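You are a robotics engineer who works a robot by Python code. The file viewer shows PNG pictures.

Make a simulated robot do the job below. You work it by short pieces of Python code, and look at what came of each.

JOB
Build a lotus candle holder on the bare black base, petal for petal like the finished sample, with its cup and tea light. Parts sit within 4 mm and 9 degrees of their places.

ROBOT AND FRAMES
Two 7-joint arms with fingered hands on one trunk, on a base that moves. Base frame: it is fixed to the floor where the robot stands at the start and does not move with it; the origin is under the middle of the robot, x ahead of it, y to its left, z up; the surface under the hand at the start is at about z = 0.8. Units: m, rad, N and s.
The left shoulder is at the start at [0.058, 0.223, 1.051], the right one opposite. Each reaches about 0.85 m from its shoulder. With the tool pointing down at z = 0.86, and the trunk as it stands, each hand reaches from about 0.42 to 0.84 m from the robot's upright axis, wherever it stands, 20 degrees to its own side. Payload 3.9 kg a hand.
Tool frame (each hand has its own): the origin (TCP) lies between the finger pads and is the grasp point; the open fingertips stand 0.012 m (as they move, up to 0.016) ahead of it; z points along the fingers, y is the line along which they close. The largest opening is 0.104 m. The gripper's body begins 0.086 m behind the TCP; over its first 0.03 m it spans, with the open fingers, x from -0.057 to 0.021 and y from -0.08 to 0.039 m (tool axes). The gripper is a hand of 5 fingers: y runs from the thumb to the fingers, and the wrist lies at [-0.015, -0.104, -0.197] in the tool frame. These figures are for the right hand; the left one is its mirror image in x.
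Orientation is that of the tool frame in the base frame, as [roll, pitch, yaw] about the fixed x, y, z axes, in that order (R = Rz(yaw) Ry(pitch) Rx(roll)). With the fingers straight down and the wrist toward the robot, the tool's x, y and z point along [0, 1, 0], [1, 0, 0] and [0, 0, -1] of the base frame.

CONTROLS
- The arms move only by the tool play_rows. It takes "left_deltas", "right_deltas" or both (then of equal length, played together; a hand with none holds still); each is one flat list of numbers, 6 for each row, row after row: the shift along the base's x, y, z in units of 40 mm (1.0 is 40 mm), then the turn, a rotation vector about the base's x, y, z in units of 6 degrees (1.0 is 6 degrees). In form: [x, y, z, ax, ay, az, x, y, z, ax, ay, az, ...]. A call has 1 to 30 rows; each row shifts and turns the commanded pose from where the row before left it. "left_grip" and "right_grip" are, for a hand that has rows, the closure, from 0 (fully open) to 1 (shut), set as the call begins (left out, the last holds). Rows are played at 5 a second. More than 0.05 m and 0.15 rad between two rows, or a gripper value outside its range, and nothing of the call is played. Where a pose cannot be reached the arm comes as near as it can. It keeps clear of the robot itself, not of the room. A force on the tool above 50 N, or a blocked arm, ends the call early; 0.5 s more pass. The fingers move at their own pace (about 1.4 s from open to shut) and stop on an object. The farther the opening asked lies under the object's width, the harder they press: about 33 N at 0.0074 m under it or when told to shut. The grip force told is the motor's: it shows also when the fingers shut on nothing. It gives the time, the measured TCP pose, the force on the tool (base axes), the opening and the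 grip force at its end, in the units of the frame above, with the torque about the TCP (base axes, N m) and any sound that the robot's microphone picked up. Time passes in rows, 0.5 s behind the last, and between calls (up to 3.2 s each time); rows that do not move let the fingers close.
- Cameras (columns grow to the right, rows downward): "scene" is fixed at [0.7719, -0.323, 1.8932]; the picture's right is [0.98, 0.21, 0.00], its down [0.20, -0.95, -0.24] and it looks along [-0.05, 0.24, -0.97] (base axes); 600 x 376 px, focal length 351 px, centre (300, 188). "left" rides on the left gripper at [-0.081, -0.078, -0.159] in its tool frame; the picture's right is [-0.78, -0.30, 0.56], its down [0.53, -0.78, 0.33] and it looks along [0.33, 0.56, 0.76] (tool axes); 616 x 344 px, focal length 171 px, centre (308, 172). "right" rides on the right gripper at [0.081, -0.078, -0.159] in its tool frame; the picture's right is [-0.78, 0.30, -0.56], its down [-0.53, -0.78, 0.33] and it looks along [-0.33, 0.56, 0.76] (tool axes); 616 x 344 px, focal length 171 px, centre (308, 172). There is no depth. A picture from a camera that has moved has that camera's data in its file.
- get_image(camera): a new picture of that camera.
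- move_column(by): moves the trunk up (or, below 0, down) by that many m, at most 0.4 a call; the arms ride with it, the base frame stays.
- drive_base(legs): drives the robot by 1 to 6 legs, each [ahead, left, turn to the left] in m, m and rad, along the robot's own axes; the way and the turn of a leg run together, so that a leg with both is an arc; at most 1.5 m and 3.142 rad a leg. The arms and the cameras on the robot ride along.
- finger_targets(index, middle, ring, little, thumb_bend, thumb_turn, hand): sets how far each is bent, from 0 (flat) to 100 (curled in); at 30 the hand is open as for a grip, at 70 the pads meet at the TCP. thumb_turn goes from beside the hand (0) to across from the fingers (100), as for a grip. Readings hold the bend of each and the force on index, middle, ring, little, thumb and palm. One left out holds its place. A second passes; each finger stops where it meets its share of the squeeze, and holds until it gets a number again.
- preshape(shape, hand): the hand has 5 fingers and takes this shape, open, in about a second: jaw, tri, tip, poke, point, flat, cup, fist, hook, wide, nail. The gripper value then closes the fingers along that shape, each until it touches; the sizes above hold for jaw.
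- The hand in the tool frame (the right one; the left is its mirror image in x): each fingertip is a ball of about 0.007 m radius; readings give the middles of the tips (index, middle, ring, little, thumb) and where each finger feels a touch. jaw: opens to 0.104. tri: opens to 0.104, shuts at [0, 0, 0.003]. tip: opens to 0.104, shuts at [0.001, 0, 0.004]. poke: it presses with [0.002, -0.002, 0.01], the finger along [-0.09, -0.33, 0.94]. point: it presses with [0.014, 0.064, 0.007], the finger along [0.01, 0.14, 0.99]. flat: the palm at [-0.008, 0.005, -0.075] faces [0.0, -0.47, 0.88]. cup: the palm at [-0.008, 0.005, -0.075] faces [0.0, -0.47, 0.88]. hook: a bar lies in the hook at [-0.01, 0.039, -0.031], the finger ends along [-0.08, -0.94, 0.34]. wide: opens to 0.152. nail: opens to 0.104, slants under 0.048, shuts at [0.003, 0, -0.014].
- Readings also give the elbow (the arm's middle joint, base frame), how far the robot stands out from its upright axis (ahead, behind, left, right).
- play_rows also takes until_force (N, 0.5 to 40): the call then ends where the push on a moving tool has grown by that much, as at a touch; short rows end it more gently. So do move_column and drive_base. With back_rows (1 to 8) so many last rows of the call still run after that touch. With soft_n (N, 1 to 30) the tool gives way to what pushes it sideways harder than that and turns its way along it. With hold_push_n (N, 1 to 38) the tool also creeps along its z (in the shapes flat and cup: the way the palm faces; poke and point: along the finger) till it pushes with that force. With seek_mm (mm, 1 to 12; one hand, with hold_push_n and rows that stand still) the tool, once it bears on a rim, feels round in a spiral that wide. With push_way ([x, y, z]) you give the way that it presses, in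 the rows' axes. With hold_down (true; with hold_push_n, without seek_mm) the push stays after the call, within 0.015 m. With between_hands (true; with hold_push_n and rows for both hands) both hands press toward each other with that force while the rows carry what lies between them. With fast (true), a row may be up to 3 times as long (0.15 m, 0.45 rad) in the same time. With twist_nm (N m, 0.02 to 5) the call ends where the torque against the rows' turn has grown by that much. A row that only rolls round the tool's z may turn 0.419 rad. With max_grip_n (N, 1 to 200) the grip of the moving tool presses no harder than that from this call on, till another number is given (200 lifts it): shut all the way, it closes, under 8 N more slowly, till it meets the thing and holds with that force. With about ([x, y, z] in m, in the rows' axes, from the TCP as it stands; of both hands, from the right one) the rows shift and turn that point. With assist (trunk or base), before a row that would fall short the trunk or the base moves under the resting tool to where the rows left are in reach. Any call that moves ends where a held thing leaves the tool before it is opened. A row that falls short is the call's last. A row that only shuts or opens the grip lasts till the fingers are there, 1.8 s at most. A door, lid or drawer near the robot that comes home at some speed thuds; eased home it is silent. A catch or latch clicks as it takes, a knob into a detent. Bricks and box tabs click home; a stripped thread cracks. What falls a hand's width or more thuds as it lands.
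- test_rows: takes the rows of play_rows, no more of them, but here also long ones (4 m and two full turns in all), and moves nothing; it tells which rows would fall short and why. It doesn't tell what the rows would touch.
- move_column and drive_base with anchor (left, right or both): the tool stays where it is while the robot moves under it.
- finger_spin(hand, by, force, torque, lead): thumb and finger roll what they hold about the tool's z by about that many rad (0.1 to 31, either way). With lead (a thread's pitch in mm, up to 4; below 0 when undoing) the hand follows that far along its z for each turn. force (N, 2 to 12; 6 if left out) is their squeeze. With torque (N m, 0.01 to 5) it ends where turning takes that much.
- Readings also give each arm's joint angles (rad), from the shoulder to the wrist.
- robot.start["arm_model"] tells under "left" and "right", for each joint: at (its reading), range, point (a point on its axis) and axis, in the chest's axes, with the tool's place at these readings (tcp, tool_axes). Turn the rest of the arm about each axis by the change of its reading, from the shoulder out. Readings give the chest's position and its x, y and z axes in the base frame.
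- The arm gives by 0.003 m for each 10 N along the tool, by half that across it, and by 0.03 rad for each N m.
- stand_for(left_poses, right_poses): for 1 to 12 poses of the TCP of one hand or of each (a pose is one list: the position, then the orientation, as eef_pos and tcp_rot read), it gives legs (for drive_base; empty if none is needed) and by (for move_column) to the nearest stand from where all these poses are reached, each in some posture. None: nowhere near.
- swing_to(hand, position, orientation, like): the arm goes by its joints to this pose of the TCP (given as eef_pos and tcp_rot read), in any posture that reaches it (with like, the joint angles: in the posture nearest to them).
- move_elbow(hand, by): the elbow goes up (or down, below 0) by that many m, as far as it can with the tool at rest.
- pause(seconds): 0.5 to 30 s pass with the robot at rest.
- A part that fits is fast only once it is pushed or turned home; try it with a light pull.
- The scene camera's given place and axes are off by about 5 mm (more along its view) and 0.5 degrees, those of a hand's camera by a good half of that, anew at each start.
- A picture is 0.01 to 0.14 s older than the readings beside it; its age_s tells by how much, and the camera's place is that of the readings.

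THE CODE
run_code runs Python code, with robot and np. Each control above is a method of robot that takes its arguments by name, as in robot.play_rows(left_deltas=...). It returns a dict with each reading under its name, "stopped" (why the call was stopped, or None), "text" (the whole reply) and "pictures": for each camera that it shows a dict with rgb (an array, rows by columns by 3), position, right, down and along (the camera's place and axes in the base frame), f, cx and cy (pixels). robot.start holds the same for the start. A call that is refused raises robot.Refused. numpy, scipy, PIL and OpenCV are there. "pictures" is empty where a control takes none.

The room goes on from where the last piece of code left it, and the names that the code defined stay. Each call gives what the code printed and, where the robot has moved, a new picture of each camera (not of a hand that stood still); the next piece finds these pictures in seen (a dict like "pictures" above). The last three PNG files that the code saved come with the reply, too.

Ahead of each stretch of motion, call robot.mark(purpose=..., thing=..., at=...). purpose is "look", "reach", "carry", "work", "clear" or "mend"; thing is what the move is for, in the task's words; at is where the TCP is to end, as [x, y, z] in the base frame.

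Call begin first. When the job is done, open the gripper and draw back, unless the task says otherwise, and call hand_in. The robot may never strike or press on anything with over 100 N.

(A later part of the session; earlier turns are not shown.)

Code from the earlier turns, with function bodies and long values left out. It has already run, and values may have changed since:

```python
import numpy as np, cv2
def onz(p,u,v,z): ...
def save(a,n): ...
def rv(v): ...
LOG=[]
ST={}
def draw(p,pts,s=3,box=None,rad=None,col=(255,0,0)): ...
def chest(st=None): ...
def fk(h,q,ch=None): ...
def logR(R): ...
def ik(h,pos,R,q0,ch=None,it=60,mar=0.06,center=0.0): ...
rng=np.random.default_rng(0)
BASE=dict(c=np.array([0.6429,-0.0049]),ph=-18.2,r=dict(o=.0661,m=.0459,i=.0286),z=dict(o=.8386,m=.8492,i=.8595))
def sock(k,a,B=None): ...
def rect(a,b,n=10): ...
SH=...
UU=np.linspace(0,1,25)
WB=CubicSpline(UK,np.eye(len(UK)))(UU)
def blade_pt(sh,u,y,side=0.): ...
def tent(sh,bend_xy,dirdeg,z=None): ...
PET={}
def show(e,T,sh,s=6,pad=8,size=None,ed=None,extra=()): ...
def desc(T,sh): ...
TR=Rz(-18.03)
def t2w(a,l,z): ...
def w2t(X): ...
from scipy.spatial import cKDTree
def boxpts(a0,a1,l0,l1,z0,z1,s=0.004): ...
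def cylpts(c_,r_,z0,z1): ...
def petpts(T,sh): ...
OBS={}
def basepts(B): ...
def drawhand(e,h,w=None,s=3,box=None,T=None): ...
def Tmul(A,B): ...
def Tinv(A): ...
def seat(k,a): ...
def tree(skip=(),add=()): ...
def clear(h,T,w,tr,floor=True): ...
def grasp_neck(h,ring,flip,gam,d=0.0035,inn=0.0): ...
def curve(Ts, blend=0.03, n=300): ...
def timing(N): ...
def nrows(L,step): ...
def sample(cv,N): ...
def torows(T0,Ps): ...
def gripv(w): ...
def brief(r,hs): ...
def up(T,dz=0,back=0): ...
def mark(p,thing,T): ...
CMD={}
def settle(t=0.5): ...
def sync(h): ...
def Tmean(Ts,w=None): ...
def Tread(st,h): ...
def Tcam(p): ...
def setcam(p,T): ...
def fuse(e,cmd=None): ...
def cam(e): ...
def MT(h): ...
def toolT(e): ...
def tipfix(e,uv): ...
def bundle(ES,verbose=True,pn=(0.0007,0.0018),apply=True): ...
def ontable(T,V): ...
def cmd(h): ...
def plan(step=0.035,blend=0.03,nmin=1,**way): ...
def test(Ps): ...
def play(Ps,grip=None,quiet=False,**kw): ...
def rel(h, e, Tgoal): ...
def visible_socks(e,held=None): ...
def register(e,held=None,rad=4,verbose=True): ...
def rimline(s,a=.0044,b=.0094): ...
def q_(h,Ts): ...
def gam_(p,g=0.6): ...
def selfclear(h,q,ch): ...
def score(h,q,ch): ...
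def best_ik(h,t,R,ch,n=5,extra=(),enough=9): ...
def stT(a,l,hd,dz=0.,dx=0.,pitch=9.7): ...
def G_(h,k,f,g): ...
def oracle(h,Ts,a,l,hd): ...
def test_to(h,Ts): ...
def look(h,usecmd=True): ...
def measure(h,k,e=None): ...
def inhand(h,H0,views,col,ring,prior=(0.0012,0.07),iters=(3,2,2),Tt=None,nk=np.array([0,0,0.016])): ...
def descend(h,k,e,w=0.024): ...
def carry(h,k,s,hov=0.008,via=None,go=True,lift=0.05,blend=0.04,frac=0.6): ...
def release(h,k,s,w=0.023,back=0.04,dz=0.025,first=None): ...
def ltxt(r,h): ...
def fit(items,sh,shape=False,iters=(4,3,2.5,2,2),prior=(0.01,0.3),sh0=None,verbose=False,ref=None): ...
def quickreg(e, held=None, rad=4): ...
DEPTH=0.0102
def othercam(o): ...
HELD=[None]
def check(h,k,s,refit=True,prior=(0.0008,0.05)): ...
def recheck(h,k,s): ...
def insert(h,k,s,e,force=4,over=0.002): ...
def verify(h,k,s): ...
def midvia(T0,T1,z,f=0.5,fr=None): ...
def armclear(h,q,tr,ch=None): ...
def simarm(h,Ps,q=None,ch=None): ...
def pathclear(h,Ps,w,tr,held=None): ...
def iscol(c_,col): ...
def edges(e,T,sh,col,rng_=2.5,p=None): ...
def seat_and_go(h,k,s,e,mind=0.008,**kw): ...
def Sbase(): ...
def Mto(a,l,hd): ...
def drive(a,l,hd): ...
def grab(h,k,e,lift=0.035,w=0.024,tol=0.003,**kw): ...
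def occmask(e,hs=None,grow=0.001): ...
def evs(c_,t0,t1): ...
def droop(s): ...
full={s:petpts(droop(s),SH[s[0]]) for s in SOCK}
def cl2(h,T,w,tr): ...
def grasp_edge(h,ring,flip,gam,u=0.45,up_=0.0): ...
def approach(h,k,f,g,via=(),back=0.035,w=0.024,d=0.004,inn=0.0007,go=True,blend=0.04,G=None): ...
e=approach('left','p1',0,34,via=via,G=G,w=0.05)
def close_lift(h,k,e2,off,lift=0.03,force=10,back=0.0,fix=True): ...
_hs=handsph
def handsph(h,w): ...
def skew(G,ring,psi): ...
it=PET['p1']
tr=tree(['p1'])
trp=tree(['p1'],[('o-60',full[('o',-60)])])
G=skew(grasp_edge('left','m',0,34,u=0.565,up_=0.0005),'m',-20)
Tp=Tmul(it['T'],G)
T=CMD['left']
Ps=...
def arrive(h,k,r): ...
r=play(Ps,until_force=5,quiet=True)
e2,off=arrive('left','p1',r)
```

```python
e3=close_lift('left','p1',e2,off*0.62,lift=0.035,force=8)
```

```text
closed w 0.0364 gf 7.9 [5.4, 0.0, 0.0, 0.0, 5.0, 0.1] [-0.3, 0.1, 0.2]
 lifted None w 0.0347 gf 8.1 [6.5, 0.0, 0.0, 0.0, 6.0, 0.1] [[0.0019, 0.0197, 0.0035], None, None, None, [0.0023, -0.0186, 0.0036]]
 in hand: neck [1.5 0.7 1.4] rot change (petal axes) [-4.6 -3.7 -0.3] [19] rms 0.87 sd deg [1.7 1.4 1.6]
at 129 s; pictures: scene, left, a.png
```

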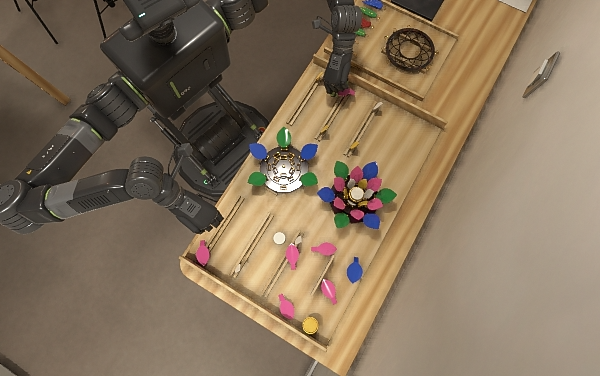

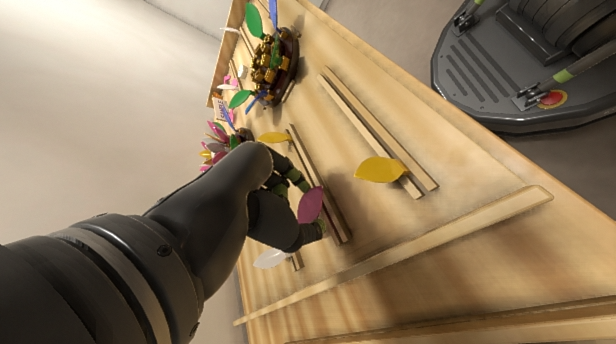

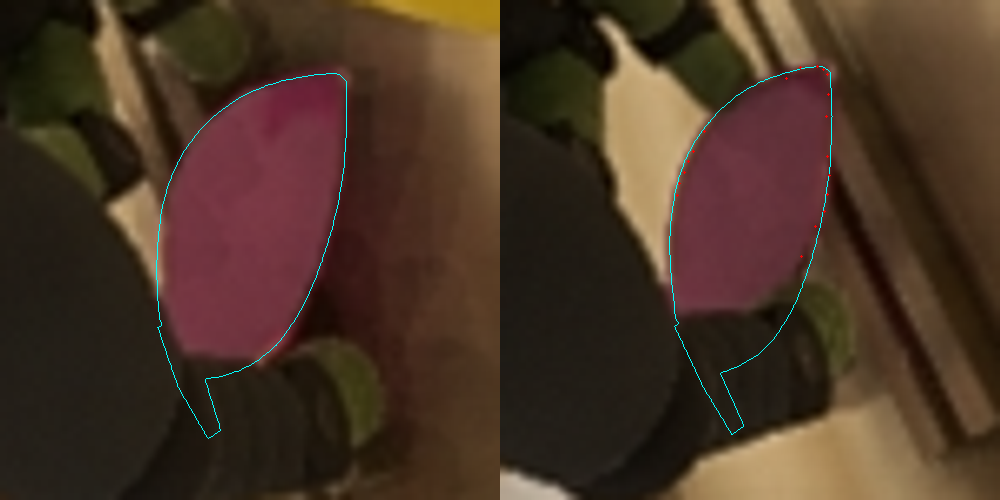

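```python
def carry(h,k,s,hov=0.008,via=None,go=True,lift=0.05,blend=0.04,frac=0.6,pre=0.03):
    it=PET[k]; H=it['H']; Tpl=Tmul(seat(*s),Tinv(H)); Th=up(Tpl,DEPTH+hov); T0=CMD[h]; w=ST[h+'_width']
    if via is None:
        p=T0[0]*(1-frac)+Th[0]*frac; p[2]=max(T0[0][2],Th[0][2])+lift; via=[up(T0,lift*0.7),(p,rv(logR(Th[1]@T0[1].T)*0.75)@T0[1])]
    Ps=plan(blend=blend,**{h:list(via)+[up(Th,pre),Th]}); tx=test(Ps); print(len(Ps[h]),tx); tr=tree([k]); print(pathclear(h,Ps[h],w,tr,petpts(H,SH[it['ring']])),'| seated',cl2(h,Tpl,w+0.008,tr))
    if not go or 'every row' not in tx: return
    mark('carry',it['col']+' petal',Tpl); r=play(Ps); return check(h,k,s)
carry('left','p1',('m',-150),lift=0.08,frac=0.6,pre=0.05,go=False)
```

```text
16 every row is in reach
hand 40 59 75 82 85 88 101 99 94 87 86 89 76 54 37 31 (racks)
  petal 38 54 72 87 83 65 59 72 74 66 65 58 49 27 11 9
  arm min 120 end 120 q [1.86, 0.77, -1.78, 2.02, 2.13, -0.43, -0.09] elbow z 1.078 | seated  15 b1     25 b1
at 129 s; pictures: scene
```

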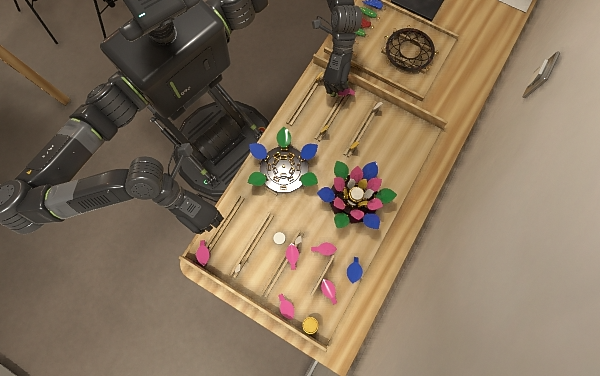

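```python
e=carry('left','p1',('m',-150),lift=0.08,frac=0.6,pre=0.05,hov=0.010)
```

```text
16 every row is in reach
hand 40 59 75 83 85 89 102 101 96 89 88 91 78 56 38 33 (racks)
  petal 38 54 72 88 84 65 60 73 75 68 67 60 51 28 12 10
  arm min 122 end 122 q [1.87, 0.77, -1.77, 2.02, 2.13, -0.43, -0.09] elbow z 1.079 | seated  15 b1     25 b1    
left t 132.9 stop: stopped in row 16 (left hand): the held thing left the tool; the commanded pose is now the measured one pos [0.577, -0.015, 0.9396] F [-0.9, 0.6, -0.7] w 0.0134 gf 0.1 ff [0.0, 0.0, 0.1, 0.0, 0.1, 0.0] q [1.951, 0.773, -1.772, 2.035, 2.185, -0.463, -0.068]
    left joints allow a turn about the tool's z of: [3.142, -3.316] | stopped in row 16 (left hand): the held thing left the tool; the commanded pose is now the measured one
   err mm [-1.3  0.1 29.9] deg [ 0.11 -0.21 -0.15]
rms 0.64 base [ 0.6419 -0.0031] -18.05 [0.066  0.0456 0.0285] [0.839  0.8489 0.8589] sd [0.0003 0.0003 0.0004]
 mounts [-0.0819 -0.0769 -0.1589] [ 0.0826 -0.0793 -0.1592]
 tool corr mm [(-0.0, -0.2, -0.2), (0.3, 0.0, -0.0), (0.3, -0.7, -0.1), (0.0, -0.2, 0.2), (0.1, -0.1, 0.2), (1.2, 0.6, 0.2)]
 socks 10 [0.3 0.5 0.3 0.1 0.1 0.1 0.4 0.2 0.1 0.1]
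 in hand: neck [1.5 0.7 1.4] rot change (petal axes) [0. 0. 0.] [0, 0, 0] rms 0.00 sd deg [1.9 1.9 1.9]
 stem end in socket frame [-0.7 -0.9 40.2] [-0.1  0.3 -0.2]
at 133 s; pictures: scene, left, a.png
```

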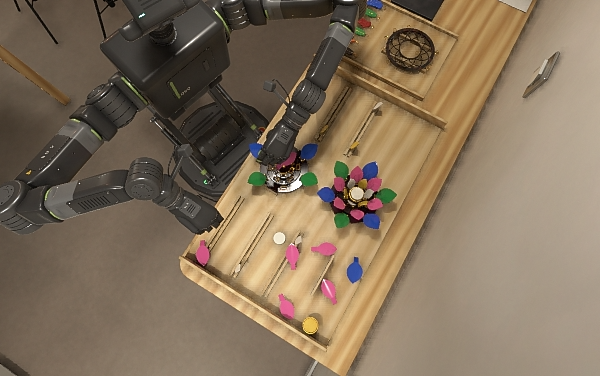

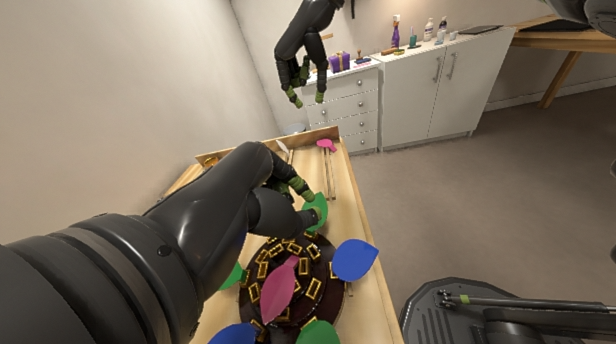

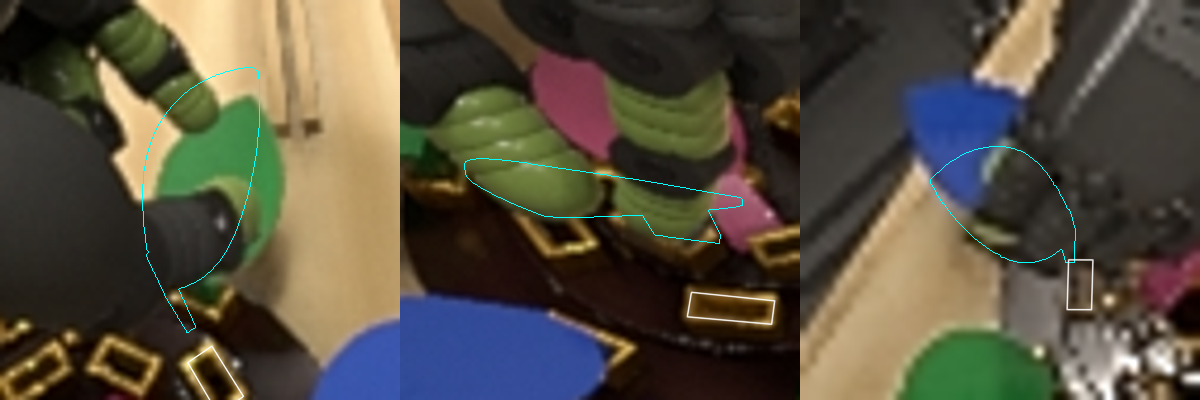

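```python
HELD[0]=None; eo=look('right'); es=look('scene'); quickreg(eo); e['occ']=occmask(e,grow=0)
eo['d']=[x_ for x_ in LOG if x_['cam']=='right' and x_.get('reg')][-1]['d'] if not eo.get('reg') else eo['d']
print(w2t(onz(cam(e),294,257,0.852)),w2t(onz(cam(e),264,327,0.86)))
A=onz(cam(e),294,257,0.852); B=onz(cam(e),264,327,0.86); d=(B-A)[:2]
it=PET['p1']; it['T']=tent(SH['m'],A[:2]+d/np.linalg.norm(d)*0.018,np.degrees(np.arctan2(d[1],d[0])),0.855); it['views']=[e,eo,es]; it['con']=None
fit([it],SH['m'],iters=(6,4,3,2,2),prior=(0.01,0.4)); print(desc(it['T'],SH['m']),it['n'],it['sd'],w2t(it['T'][0]+it['T'][1]@[0,0,.017]),w2t(it['T'][0]))
save(np.hstack([show(x_,it['T'],SH['m'],size=520,pad=16) for x_ in(e,eo,es)]),'a.png')
save(np.hstack([draw(cam(e),[],5,(200,180,390,344)),draw(cam(eo),[],5,(30,30,190,194))]),'b.png')
```

```text
[-0.0132 -0.0153  0.852 ] [0.0118 0.0594 0.86  ]
bend [0.633  0.0018 0.8667] dir 49.3 beta 57.0 roll -8.7 zmin 0.8533 stem 0.8533 tip 0.8584 [71, 30, 1] [0.0002 0.0002 0.0003 0.014  0.0179 0.0073] [-0.0116 -0.0005  0.8645] [-0.0158 -0.0142  0.8553]
at 133 s; pictures: a.png, b.png
```

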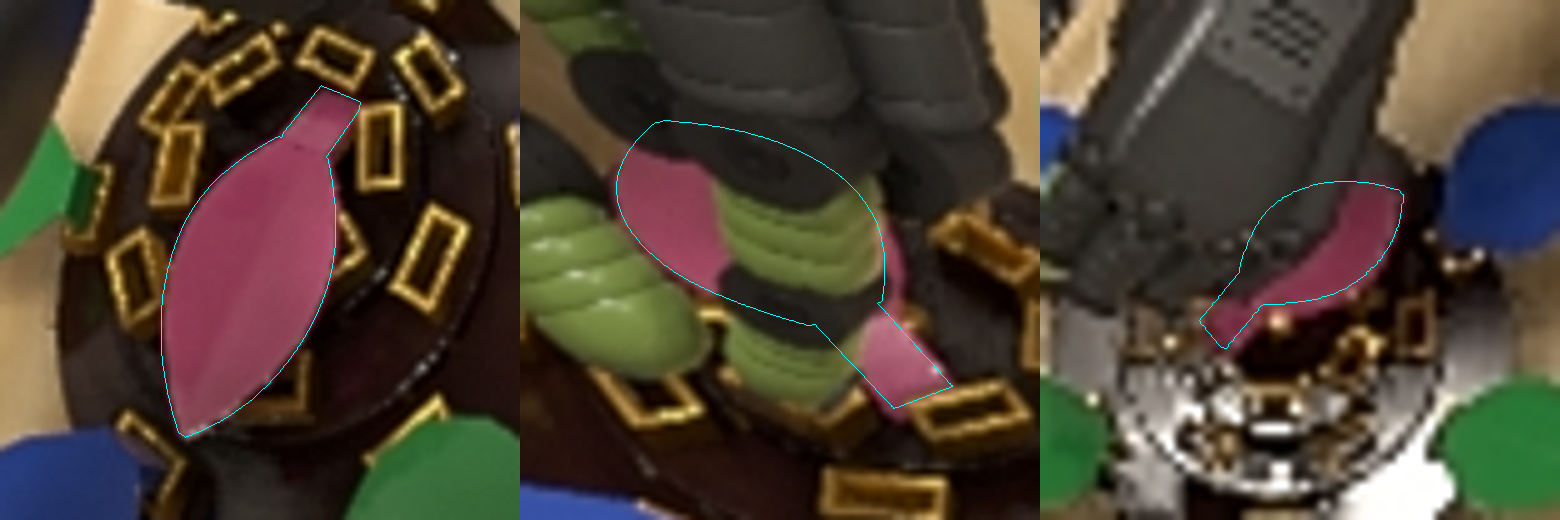

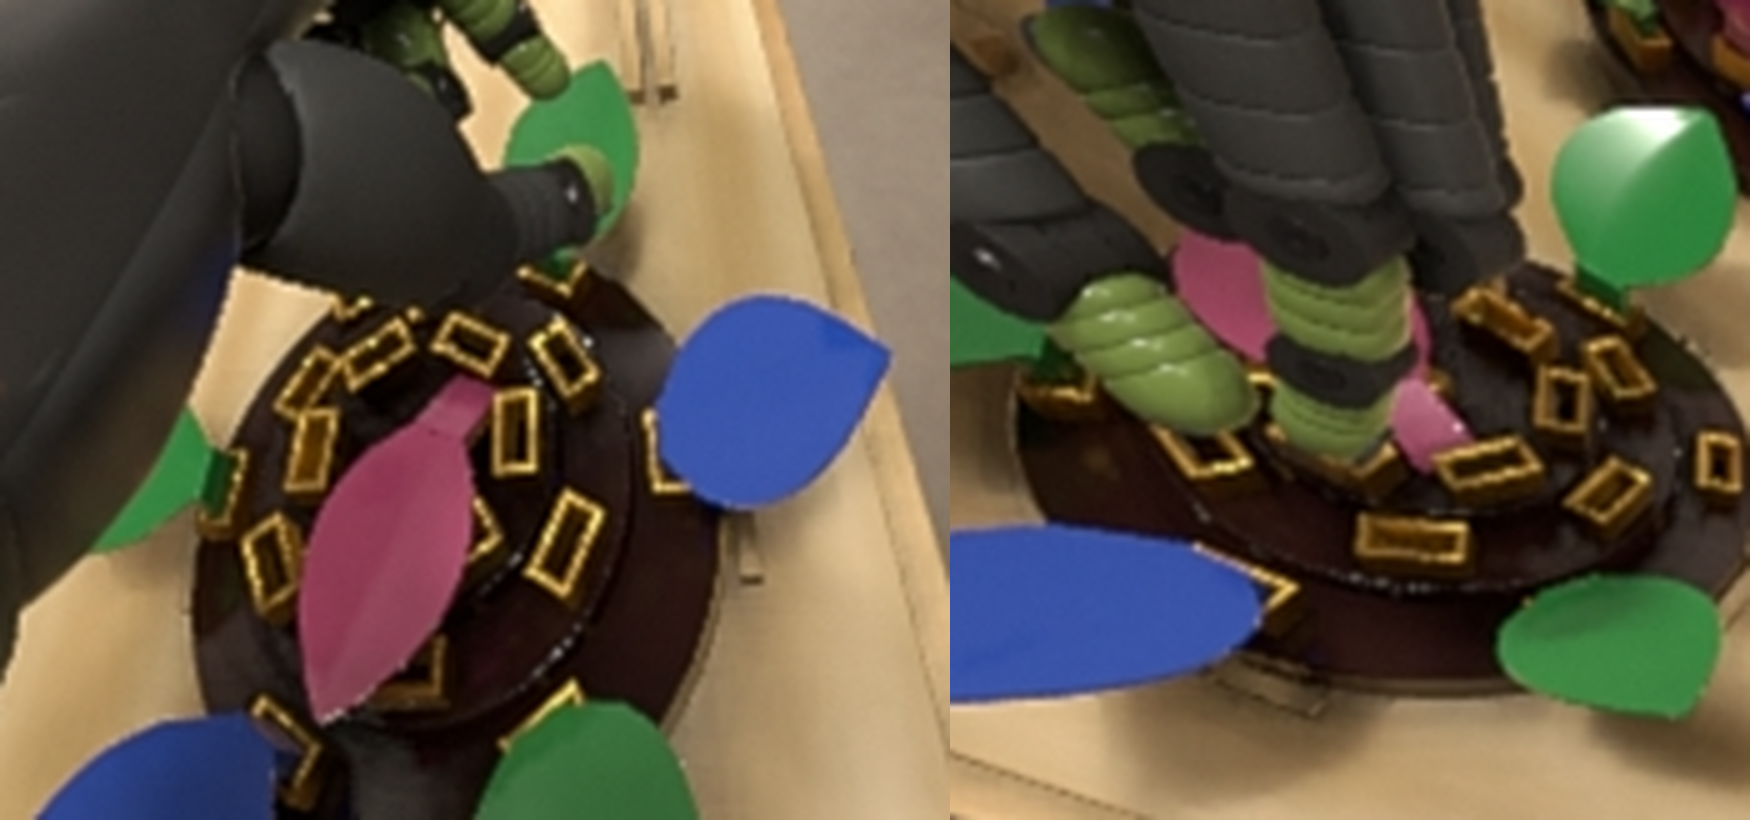

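```python
it=PET['p1']; tr=tree(['p1']); trp=tree(['p1'],[('o-60',full[('o',-60)])]); ch=chest()
for g in(34,40,46):
    G=grasp_edge('left','m',1,g,u=0.44); T=Tmul(it['T'],G); print('edge',g,cl2('left',T,0.048,tr),'|',cl2('left',T,0.037,tr),'| place',[cl2('left',Tmul(seat('m',a),G),0.046,trp) for a in(90,30)],round(best_ik('left',*T,ch,6)[0],2),[round(best_ik('left',*Tmul(seat('m',a),G),ch,6)[0],2) for a in(90,30)])
for d in(0.001,0.004):
    G=grasp_neck('left','m',1,40,d=d,inn=0.001); T=Tmul(it['T'],G); print('neck',d,cl2('left',T,0.022,tr),'|',cl2('left',T,0.013,tr))
G=grasp_edge('left','m',1,42,u=0.44); Tp=Tmul(it['T'],G); T=CMD['left']; print(np.degrees(logR(Tp[1]@T[1].T)))
via=[midvia(T,Tp,0.965,0.5,0.6)]
approach('left','p1',1,42,via=via,G=G,w=0.05,go=False)
```

```text
edge 34   4 base   15 base   |   2 base   13 base   | place [' 16 g1     28 g1    ', ' 17 g2     29 b2    '] 0.17 [np.float64(0.24), np.float64(0.35)]
edge 40   4 base   15 base   |   2 base   13 base   | place [' 16 g1     28 g1    ', ' 17 g2     29 b2    '] 0.17 [np.float64(0.23), np.float64(0.33)]
edge 46   4 base   15 base   |   2 base   13 base   | place [' 17 g1     27 g1    ', ' 17 g2     28 b2    '] 0.18 [-1, np.float64(0.32)]
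neck 0.001  -2 base    9 base   |  -2 base    9 base  
neck 0.004  -2 base    7 base   |  -4 base    8 base  
[13.6943 -6.9003 54.8391]
12 every row is in reach
hand 57 62 68 74 80 85 80 72 63 51 34 28 (g1)
  arm min 101 end 101 q [2.32, 0.73, -2.57, 2.35, 2.86, 0.66, -0.45] elbow z 1.177  at grasp   4 base   15 base
at 133 s; pictures: scene
```

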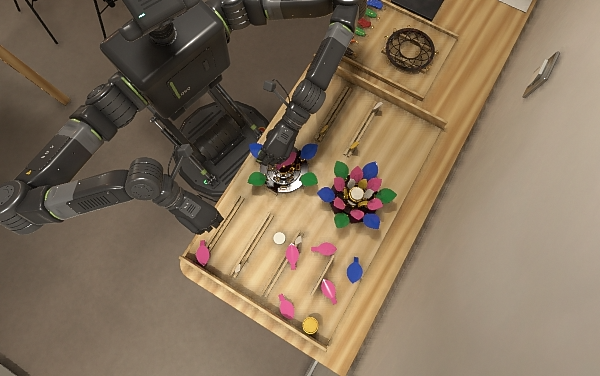

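```python
def near_ik(h,T,q0,ch=None,n=10,wd=0.12):
    ch=ch or chest(); c_=[]
    for s0 in [q0]+[np.array(q0)+rng.normal(0,0.6,7) for _ in range(n)]:
        q,er=ik(h,T[0],T[1],s0,ch,it=30,center=0.15)
        if er<1e-3: c_.append((min(score(h,q,ch),0.45)-wd*np.linalg.norm(q-q0),q))
    return max(c_,key=lambda x_:x_[0])[1] if c_ else None
def jvia(h,T0,T1,z,q0=None,q1=None,fs=(0.25,0.5,0.75),pos=True):
    # via poses whose turns follow a straight line in joint space; positions follow a raised straight line
    q0=np.array(ST[h+'_joint angles']) if q0 is None else q0; q1=near_ik(h,T1,q0) if q1 is None else q1; out=[]
    for f in fs:
        t,R=fk(h,q0*(1-f)+q1*f)[:2]; p=T0[0]*(1-f)+T1[0]*f; p[2]=p[2]+(z-p[2])*min(1,np.sin(np.pi*f)*1.25); out.append((p,R))
    print(' goal q',np.round(q1,2).tolist(),'score %.2f'%score(h,q1,chest())); return out
G=grasp_edge('left','m',1,40,u=0.44); Tp=Tmul(it['T'],G)
via=jvia('left',CMD['left'],up(Tp,0,0.065),0.965)
approach('left','p1',1,40,via=via,G=G,w=0.05,go=False)
```

```text
goal q [1.89, 0.86, -1.56, 2.38, 0.97, -1.2, 1.59] score 0.14
14 every row is in reach
hand 60 71 83 91 88 84 82 79 74 68 61 49 34 28 (g1)
  arm min 152 end 152 q [2.47, 0.62, -2.31, 2.37, 0.77, -0.78, 2.09] elbow z 1.227  at grasp   4 base   15 base
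at 133 s; pictures: scene
```

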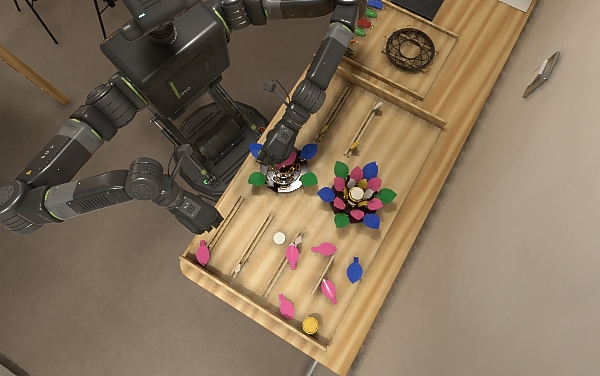

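```python
it['G']=G; it['nk']=G[0]+0.003*G[1][:,2]
Ps=plan(blend=0.04,left=via+[up(Tp,0,0.06),up(Tp,0,0.03)]); tx=test(Ps); print(tx)
mark('mend','fallen pink petal',Tp); r=play(Ps,grip=dict(left=0.05))
HELD[0]=dict(T=it['T'],ring='m'); e=look('left'); register(e,HELD[0]); eo=othercam('right'); es=look('scene'); it['views']=it['views']+[e,eo,es]
measure('left','p1',e)
save(np.hstack([show(x_,it['T'],SH['m'],size=500,pad=14) for x_ in(e,eo,es)]),'a.png')
```

```text
every row is in reach
left t 137.3 stop: None pos [0.6538, 0.0328, 0.8982] F [0.0, 0.7, -0.1] w 0.0474 gf 0.1 ff [0.0, 0.0, 0.1, 0.0, 0.0, 0.0] q [2.307, 0.726, -2.124, 2.37, 0.826, -0.904, 1.925]
    left joints allow a turn about the tool's z of: [6.283, -2.443]
   err mm [0.9 0.5 0.2] deg [ 0.18  0.15 -0.21]
rms 0.64 base [ 0.6419 -0.0032] -18.05 [0.066  0.0456 0.0285] [0.839  0.8489 0.8589] sd [0.0003 0.0003 0.0004]
 mounts [-0.0819 -0.0768 -0.1589] [ 0.0825 -0.0793 -0.1592]
 tool corr mm [(0.4, 0.0, -0.1), (0.3, -0.7, -0.2), (0.0, -0.2, 0.1), (0.1, -0.1, 0.2), (1.1, 0.6, 0.1), (1.0, 0.5, 0.5)]
 socks 9 [0.1 0.1 0.  0.1 0.2 0.1 0.2 0.1 0.1]
 was bend [0.633  0.0018 0.8667] dir 49.3 beta 57.0 roll -8.7 zmin 0.8533 stem 0.8533 tip 0.8584
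 now bend [0.6331 0.0015 0.8658] dir 49.5 beta 57.1 roll -5.4 zmin 0.8526 stem 0.8526 tip 0.8574 [72, 28, 1, 59, 66, 21] [0.2 0.1 0.2]
at 137 s; pictures: scene, left, a.png
```

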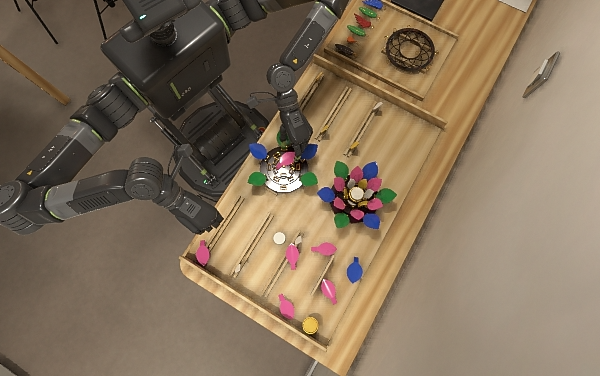

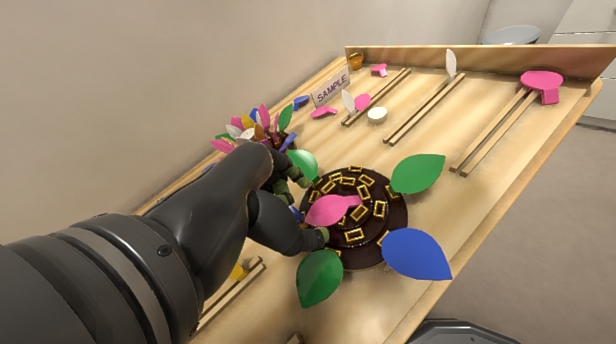

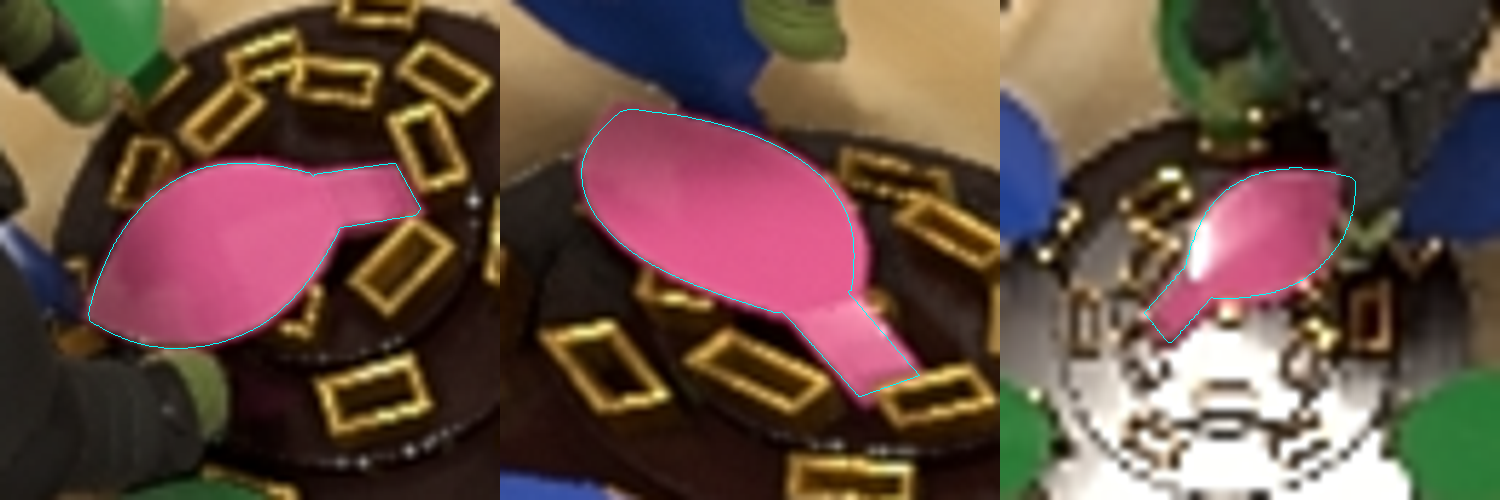

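```python
SH['m']=fit([it,PET['p2'],PET['p4']],SH['m'],shape=True,iters=(2,2),verbose=True); fit([it],SH['m'],iters=(2,),ref=e); print(desc(it['T'],SH['m']),it['off'].tolist())
w_=WB@SH['m']['w']; print(UU[w_.argmax()],w_.max())
for u in(0.42,0.45):
    wu=np.interp(u,UU,w_); print(u,[w2t(it['T'][0]+it['T'][1]@blade_pt(SH['m'],u,s*wu)) for s in(1,-1)])
tr=tree(['p1'])
for up_ in(0,0.001):
    G=grasp_edge('left','m',1,40,u=0.44,up_=up_); T=Tmul(it['T'],G); print(cl2('left',T,0.047,tr),cl2('left',T,0.037,tr))
save(np.hstack([show(x_,it['T'],SH['m'],size=500,pad=8) for x_ in(e,eo,it['views'][0])]),'a.png')
```

```text
rms 0.7330976653480181 {'ws': 0.0127, 'ts': 0.0028, 'Ls': 0.0199, 'th': 36.485, 'Lb': 0.0592, 'tb': 0.0013, 'kv': 0.0134, 'kl': -0.0038, 'w': [0.0074, 0.0125, 0.0178, 0.0195, 0.0177, 0.012, 0.0061, 0.0011]}
bend [0.6333 0.001  0.8646] dir 49.9 beta 59.3 roll -3.6 zmin 0.8528 stem 0.8528 tip 0.8580 [[-0.07, -0.08, 0.14], [-0.03, -0.22, 0.05], [0.03, 0.04, 0.44], [0.12, -0.18, 0.64], [0.12, 0.28, 0.33]]
0.4583333333333333 0.019455111549201744
0.42 [array([-0.0186,  0.0328,  0.8643]), array([0.0173, 0.0182, 0.8667])]
0.45 [array([-0.018 ,  0.0344,  0.8642]), array([0.018 , 0.0198, 0.8666])]
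  1 base   15 base    -0 base   13 base  
  2 base   16 base     1 base   14 base
at 137 s; pictures: a.png
```

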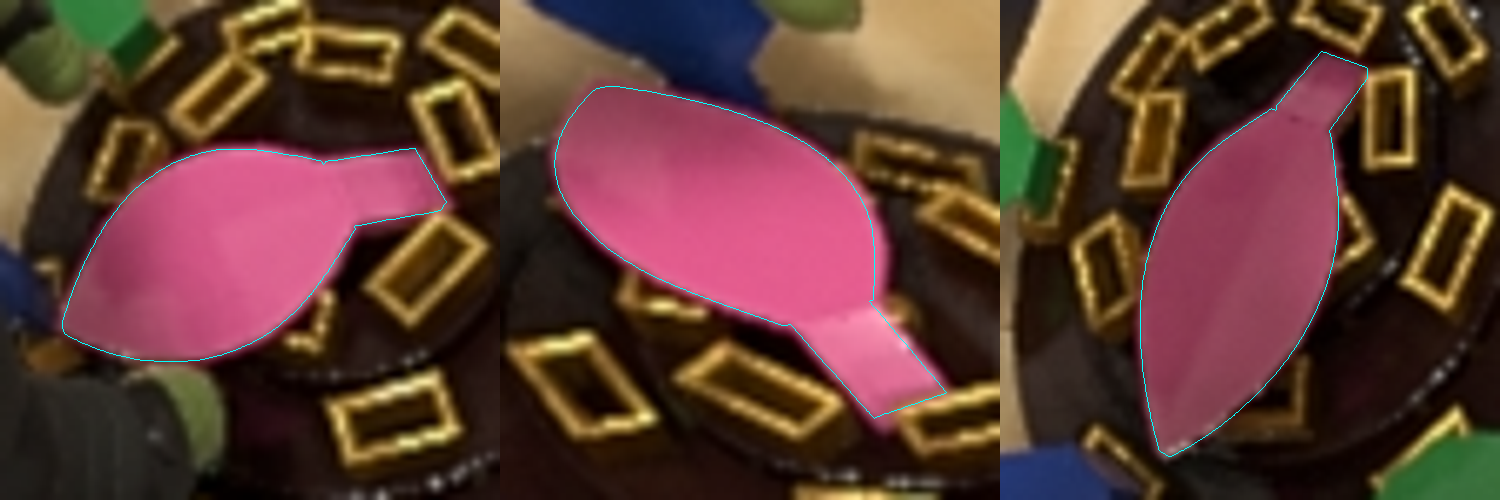

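```python
SH['m']['Ls']=0.0207; it['T']=(it['T'][0]-it['T'][1][:,2]*0.0008,it['T'][1])
G=grasp_edge('left','m',1,40,u=0.44,up_=0.0004); it['G']=G; it['nk']=G[0]+0.003*G[1][:,2]; Tp=Tmul(it['T'],G); CMD['left']=toolT(e)
r=play(plan(step=0.011,left=[up(Tp,0,0.012),Tp]),until_force=4,quiet=True); e2,off=arrive('left','p1',r)
if np.linalg.norm(off)<0.002:
    Tc=toolT(e2); CMD['left']=Tc; r=play(dict(left=[Tc]),grip=dict(left=0.0),max_grip_n=5,quiet=True); print(r['time_s'],r['left_width'],r['left_grasp_force'],r.get('left_touch'),r['left_fingertips'][0],r['left_fingertips'][4])
    H0=Tmul(Tinv(Tc),it['T']); r=play(dict(left=[up(Tc,z) for z in(0.003,0.008,0.012)]),quiet=True); print(r['time_s'],r['stopped'],r['left_width'],r['left_grasp_force'],r.get('left_touch'),r['left_fingertips'][0],r['left_fingertips'][4])
    e3=look('left'); HELD[0]=dict(T=Tmul(toolT(e3),H0),ring='m'); quickreg(e3,HELD[0]); e3['occ']=occmask(e3,grow=-0.001); eo=othercam('right'); es=look('scene')
    it['H']=inhand('left',H0,[e3,eo,es],'pink','m',nk=it['nk'],Tt=toolT(e3))
    r=settle(0.5); print(r['time_s'],r['stopped'],r['left_width'],r['left_grasp_force'],r.get('left_touch'))
    save(np.hstack([show(x_,Tmul(toolT(e3),it['H']),SH['m'],size=500,pad=12) for x_ in(e3,eo,es)]),'a.png')
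else: save(show(e2,it['T'],SH['m'],size=600,pad=14),'a.png')
```

```text
left t 139.3 stop: None pos [0.6504, 0.023, 0.8694] F [-0.3, 0.4, -0.4] w 0.0474 gf 0.2 ff [0.1, 0.1, 0.1, 0.0, 0.0, 0.0] q [2.236, 0.675, -2.14, 2.302, 0.841, -0.852, 1.95]
    left joints allow a turn about the tool's z of: [6.283, -2.443]
 offset from grasp (petal frame) mm [-0.2  0.   0.4] world [0.1 0.2 0.3] 53 [ 0.3  0.6 -0.3]
140.7 0.0316 4.8 [[0.0006, 0.0187, 0.0061], None, None, None, [0.0011, -0.0181, 0.004]] [0.0, 0.0241, 0.0039] [-0.0003, -0.0245, 0.0027]
141.7 None 0.0291 4.7 [[0.0007, 0.0213, 0.0121], None, None, None, [0.0004, -0.0153, 0.0053]] [-0.0006, 0.0214, 0.0044] [0.0004, -0.0218, 0.0034]
 in hand: neck [-0.2  2.2  5.4] rot change (petal axes) [ 5.6 -3.9  9. ] [34, 36, 21] rms 0.96 sd deg [1.  0.9 1.1]
142.2 None 0.029 5.1 [[0.0006, 0.0223, 0.0122], None, None, None, [0.0, -0.0161, 0.0054]]
at 142 s; pictures: scene, left, a.png
```

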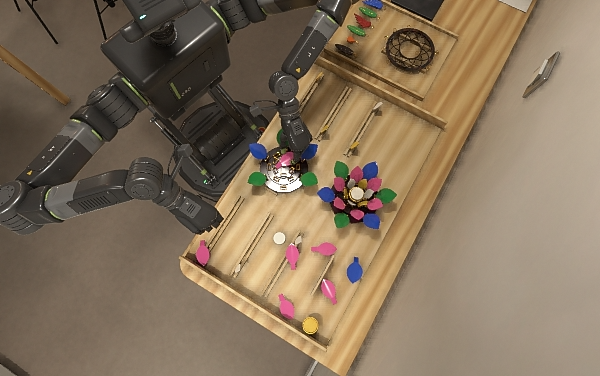

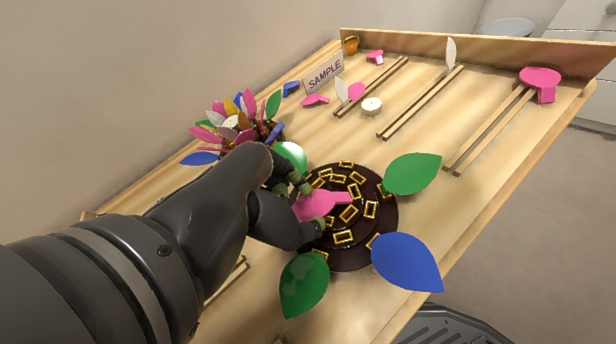

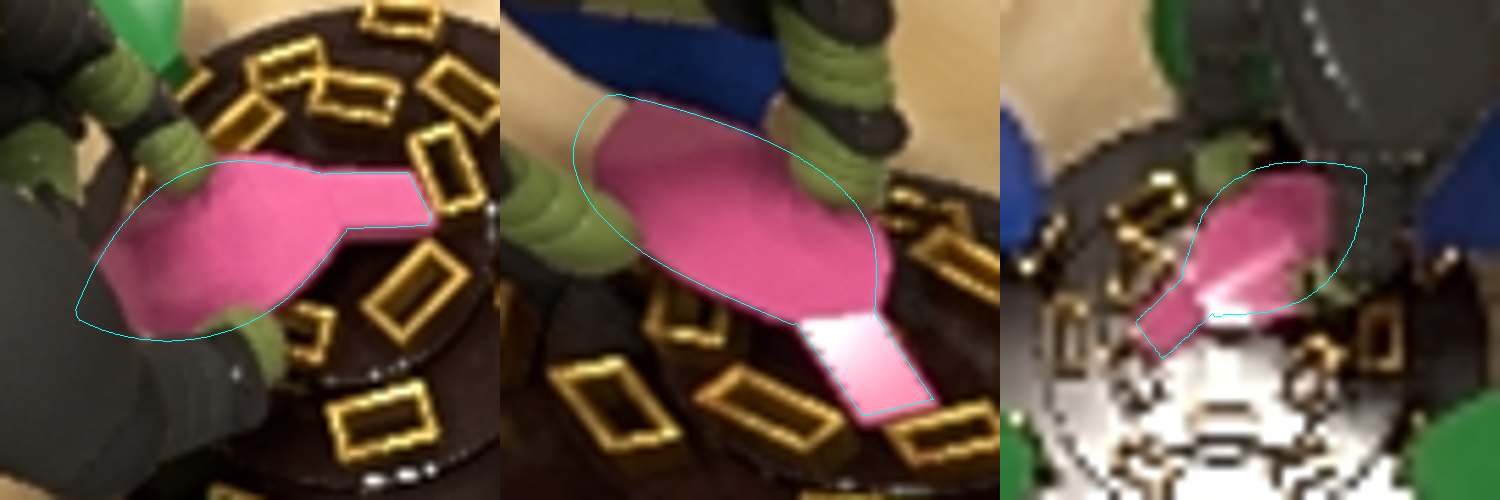

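```python
it['H']=inhand('left',it['H'],[e3,eo,es],'pink','m',nk=it['nk'],Tt=toolT(e3),prior=(0.01,0.4),iters=(3,3,2,2)); Tn=Tmul(toolT(e3),it['H']); print(desc(Tn,SH['m']),w2t(Tn[0]),w2t(Tn[0]+Tn[1]@blade_pt(SH['m'],1.,0.)))
save(np.hstack([show(x_,Tn,SH['m'],size=500,pad=12) for x_ in(e3,eo,es)]),'a.png')
rims=np.vstack([sock('i',a)[0]+np.vstack([rect(.0055,.0105,14),rect(.004,.009,14)])@sock('i',a)[1].T for a in(0,60,120,180,-120,-60)])
def gap(T):
    X=petpts(T,SH['m']); st=T[0]+np.array([[.0014,y,z] for y in np.linspace(-.006,.006,7) for z in np.linspace(0,.02,15)])@T[1].T; out=[]
    for Y in(st,X[:225]):
        d,j=cKDTree(rims[:,:2]).query(Y[:,:2]); m=d<0.002; out.append(round((Y[m,2].min()-BASE['z']['i'])*1000,1) if m.any() else None)
    return out
d=-Tn[1][:,2].copy(); d[2]=0; d/=np.linalg.norm(d)
for s_ in(0,0.006,0.009,0.012): T2=(Tn[0]+d*s_,Tn[1]); print(s_,gap(T2),w2t(T2[0]))
```

```text
in hand: neck [1.3 3.9 8.2] rot change (petal axes) [ 1.9  1.7 -4.1] [40, 52, 19] rms 0.98 sd deg [0.8 0.5 0.4]
bend [ 0.6353 -0.0005  0.8701] dir 46.5 beta 56.8 roll 4.7 zmin 0.8572 stem 0.8572 tip 0.8661 [-0.0159 -0.0139  0.8588] [0.0175 0.0549 0.8667]
0 [None, np.float64(10.9)] [-0.0159 -0.0139  0.8588]
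0.006 [np.float64(-1.7), np.float64(10.4)] [-0.0188 -0.0191  0.8588]
0.009 [np.float64(-1.1), np.float64(9.8)] [-0.0202 -0.0218  0.8588]
0.012 [np.float64(-1.7), np.float64(9.5)] [-0.0217 -0.0244  0.8588]
at 142 s; pictures: a.png
```

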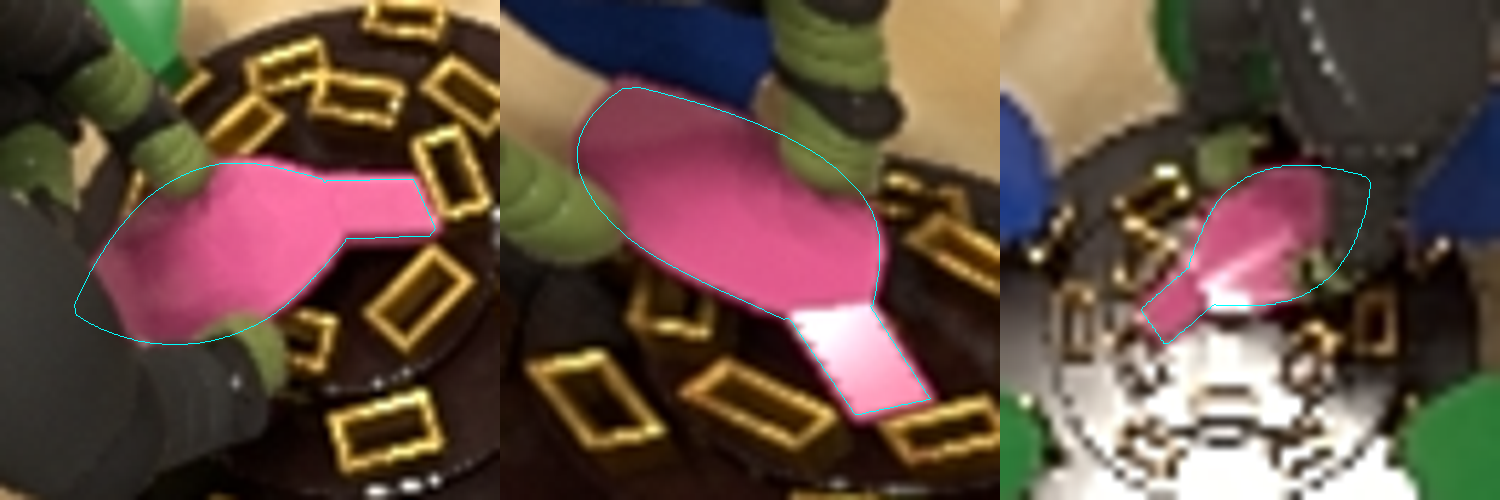

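```python
H=it['H']; CMD['left']=toolT(e3)
def petmove(dxy,dz,pitch):
    R=rv(Tn[1][:,1]*np.radians(pitch))@Tn[1]; return Tmul((Tn[0]+d*dxy+[0,0,dz],R),Tinv(H))
Ps=dict(left=[petmove(0,0.003,0),petmove(0.002,0.006,1),petmove(0.007,0.006,4),petmove(0.0105,0.005,7),petmove(0.0105,0.003,8.5),petmove(0.0105,0.002,9)])
print(gap(Tmul(Ps['left'][-1],H)),cl2('left',Ps['left'][-1],0.029,tree(['p1'])),cl2('left',Ps['left'][-1],0.047,tree(['p1'])))
mark('mend','fallen pink petal',Ps['left'][-1])
r=play(Ps,until_force=4,quiet=True); print(r['stopped'],r['left_width'],r['left_touch']); T=CMD['left']
r=play(dict(left=[T]),grip=dict(left=0.048),quiet=True); r=play(dict(left=[up(T,0,z) for z in(0.005,0.014,0.022,0.026)]))
it['T']=Tmul(Ps['left'][-1],H); HELD[0]=dict(T=it['T'],ring='m'); e=look('left'); quickreg(e,HELD[0]); eo=othercam('right'); es=look('scene'); it['views']=[e,eo,es]
fit([it],SH['m'],iters=(5,4,3,2,2),prior=(0.01,0.4),ref=e); print(desc(it['T'],SH['m']),it['n'],w2t(it['T'][0]),w2t(it['T'][0]+it['T'][1]@[0,0,.017]))
save(np.hstack([show(x_,it['T'],SH['m'],size=500,pad=14) for x_ in(e,eo,es)]),'a.png')
```

```text
[np.float64(0.8), np.float64(1.7)]   4 base   17 base     6 base   19 base  
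None 0.029 [[-0.0006, 0.0223, 0.0116], None, None, None, [0.0002, -0.0159, 0.004]]
left t 146.6 stop: None pos [0.6512, 0.0276, 0.8974] F [0.5, -0.3, 0.5] w 0.0479 gf 0.1 ff [0.1, 0.1, 0.0, 0.0, 0.1, 0.0] q [2.253, 0.803, -2.126, 2.321, 0.876, -0.73, 1.948]
    left joints allow a turn about the tool's z of: [6.283, -2.618]
   err mm [-0.6 -0.3 -0.9] deg [ 0.02 -0.08  0.26]
bend [ 0.6301 -0.0077  0.87  ] dir 46.8 beta 65.5 roll 14.4 zmin 0.8571 stem 0.8588 tip 0.8574 [60, 67, 37] [-0.0204 -0.0233  0.8617] [-0.0122 -0.01    0.8685]
at 147 s; pictures: scene, left, a.png
```

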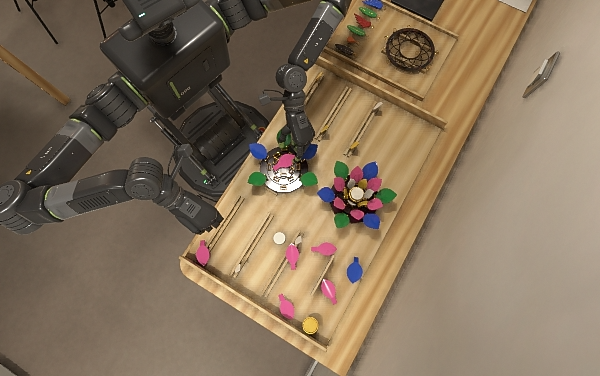

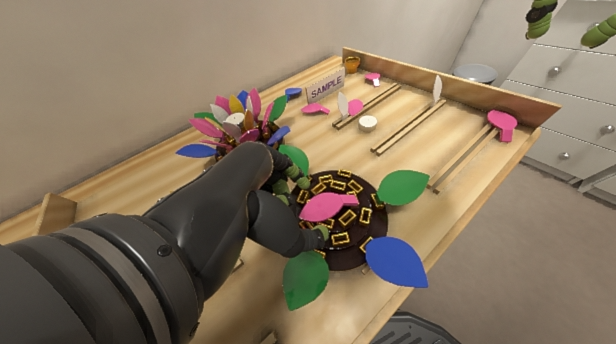

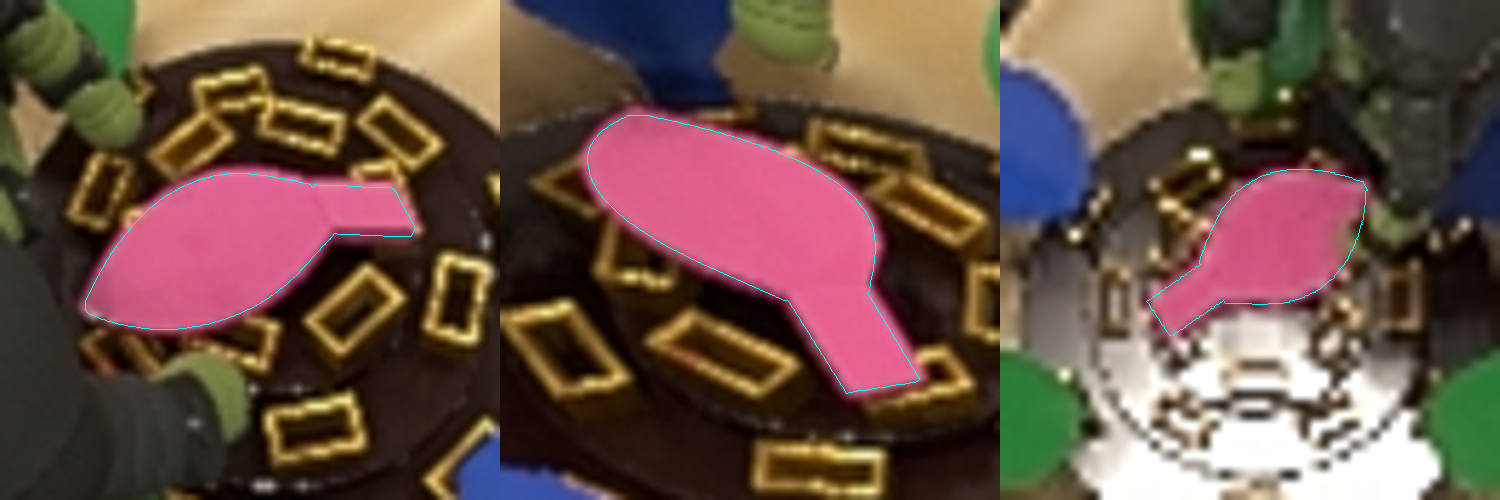

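```python
G=grasp_neck('left','m',1,39,d=0.004,inn=0.0004); it['G']=G; it['nk']=G[0]+0.003*G[1][:,2]; Tp=Tmul(it['T'],G); tr=tree(['p1'])
print(cl2('left',Tp,0.023,tr),cl2('left',Tp,0.013,tr),[cl2('left',Tmul(seat('m',a),G),0.021,trp) for a in(90,30)])
CMD['left']=toolT(e); Ps=plan(step=0.012,blend=0.01,left=[up(Tp,0,0.026),up(Tp,0,0.02)]); print(test(Ps),pathclear('left',Ps['left'],0.03,tree()))
mark('reach','pink petal',Tp); r=play(Ps,grip=dict(left=0.024),quiet=True)
e=look('left'); quickreg(e,HELD[0]); it['views'].append(e); measure('left','p1',e)
e3=grab('left','p1',e,lift=0.025)
```

```text
-0 base   10 base     3 base   11 base   ['  1 base    2 base  ', '  1 base    2 base  ']
every row is in reach hand 16 15 14 14 13 13 14 14 15 12 11 (p1)
  arm min 145 end 158 q [2.3, 0.57, -2.15, 2.02, 1.61, -0.64, 1.45] elbow z 1.194
 was bend [ 0.6301 -0.0077  0.87  ] dir 46.8 beta 65.5 roll 14.4 zmin 0.8571 stem 0.8588 tip 0.8574
 now bend [ 0.6302 -0.0079  0.8699] dir 47.0 beta 65.6 roll 14.7 zmin 0.8570 stem 0.8588 tip 0.8573 [60, 72, 37, 29] [0.2 0.1 0.3]
 clearance (np.float64(-0.0007936987472337313), np.str_('base'))
left t 150.5 stop: None pos [0.6295, -0.0092, 0.8711] F [-0.7, 0.8, 2.1] w 0.0212 gf 0.1 ff [1.9, 0.1, 0.0, 0.0, 0.0, 0.1] q [2.283, 0.543, -2.175, 2.049, 1.527, -0.611, 1.555]
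    left joints allow a turn about the tool's z of: [3.665, -2.443]
 offset from grasp (petal frame) mm [0.3 0.4 0.5] [60, 72, 35, 29, 19] [-0.   0.2  0.3]
 closed w 0.0114 gf 10.1 [9.6, 0.0, 0.0, 0.0, 9.4, 0.0] [-0.3, 0.5, 0.7]
 lifted None w 0.0114 gf 9.9 [9.5, 0.0, 0.0, 0.1, 9.5, 0.0] [[-0.0008, 0.0071, 0.0039], None, None, None, [0.0003, -0.0066, 0.0027]]
 in hand: neck [-1.7  1.2  3.4] rot change (petal axes) [-0.1  0.4  0.2] [13] rms 0.62 sd deg [2.3 2.2 1.7]
at 153 s; pictures: scene, left, a.png
```

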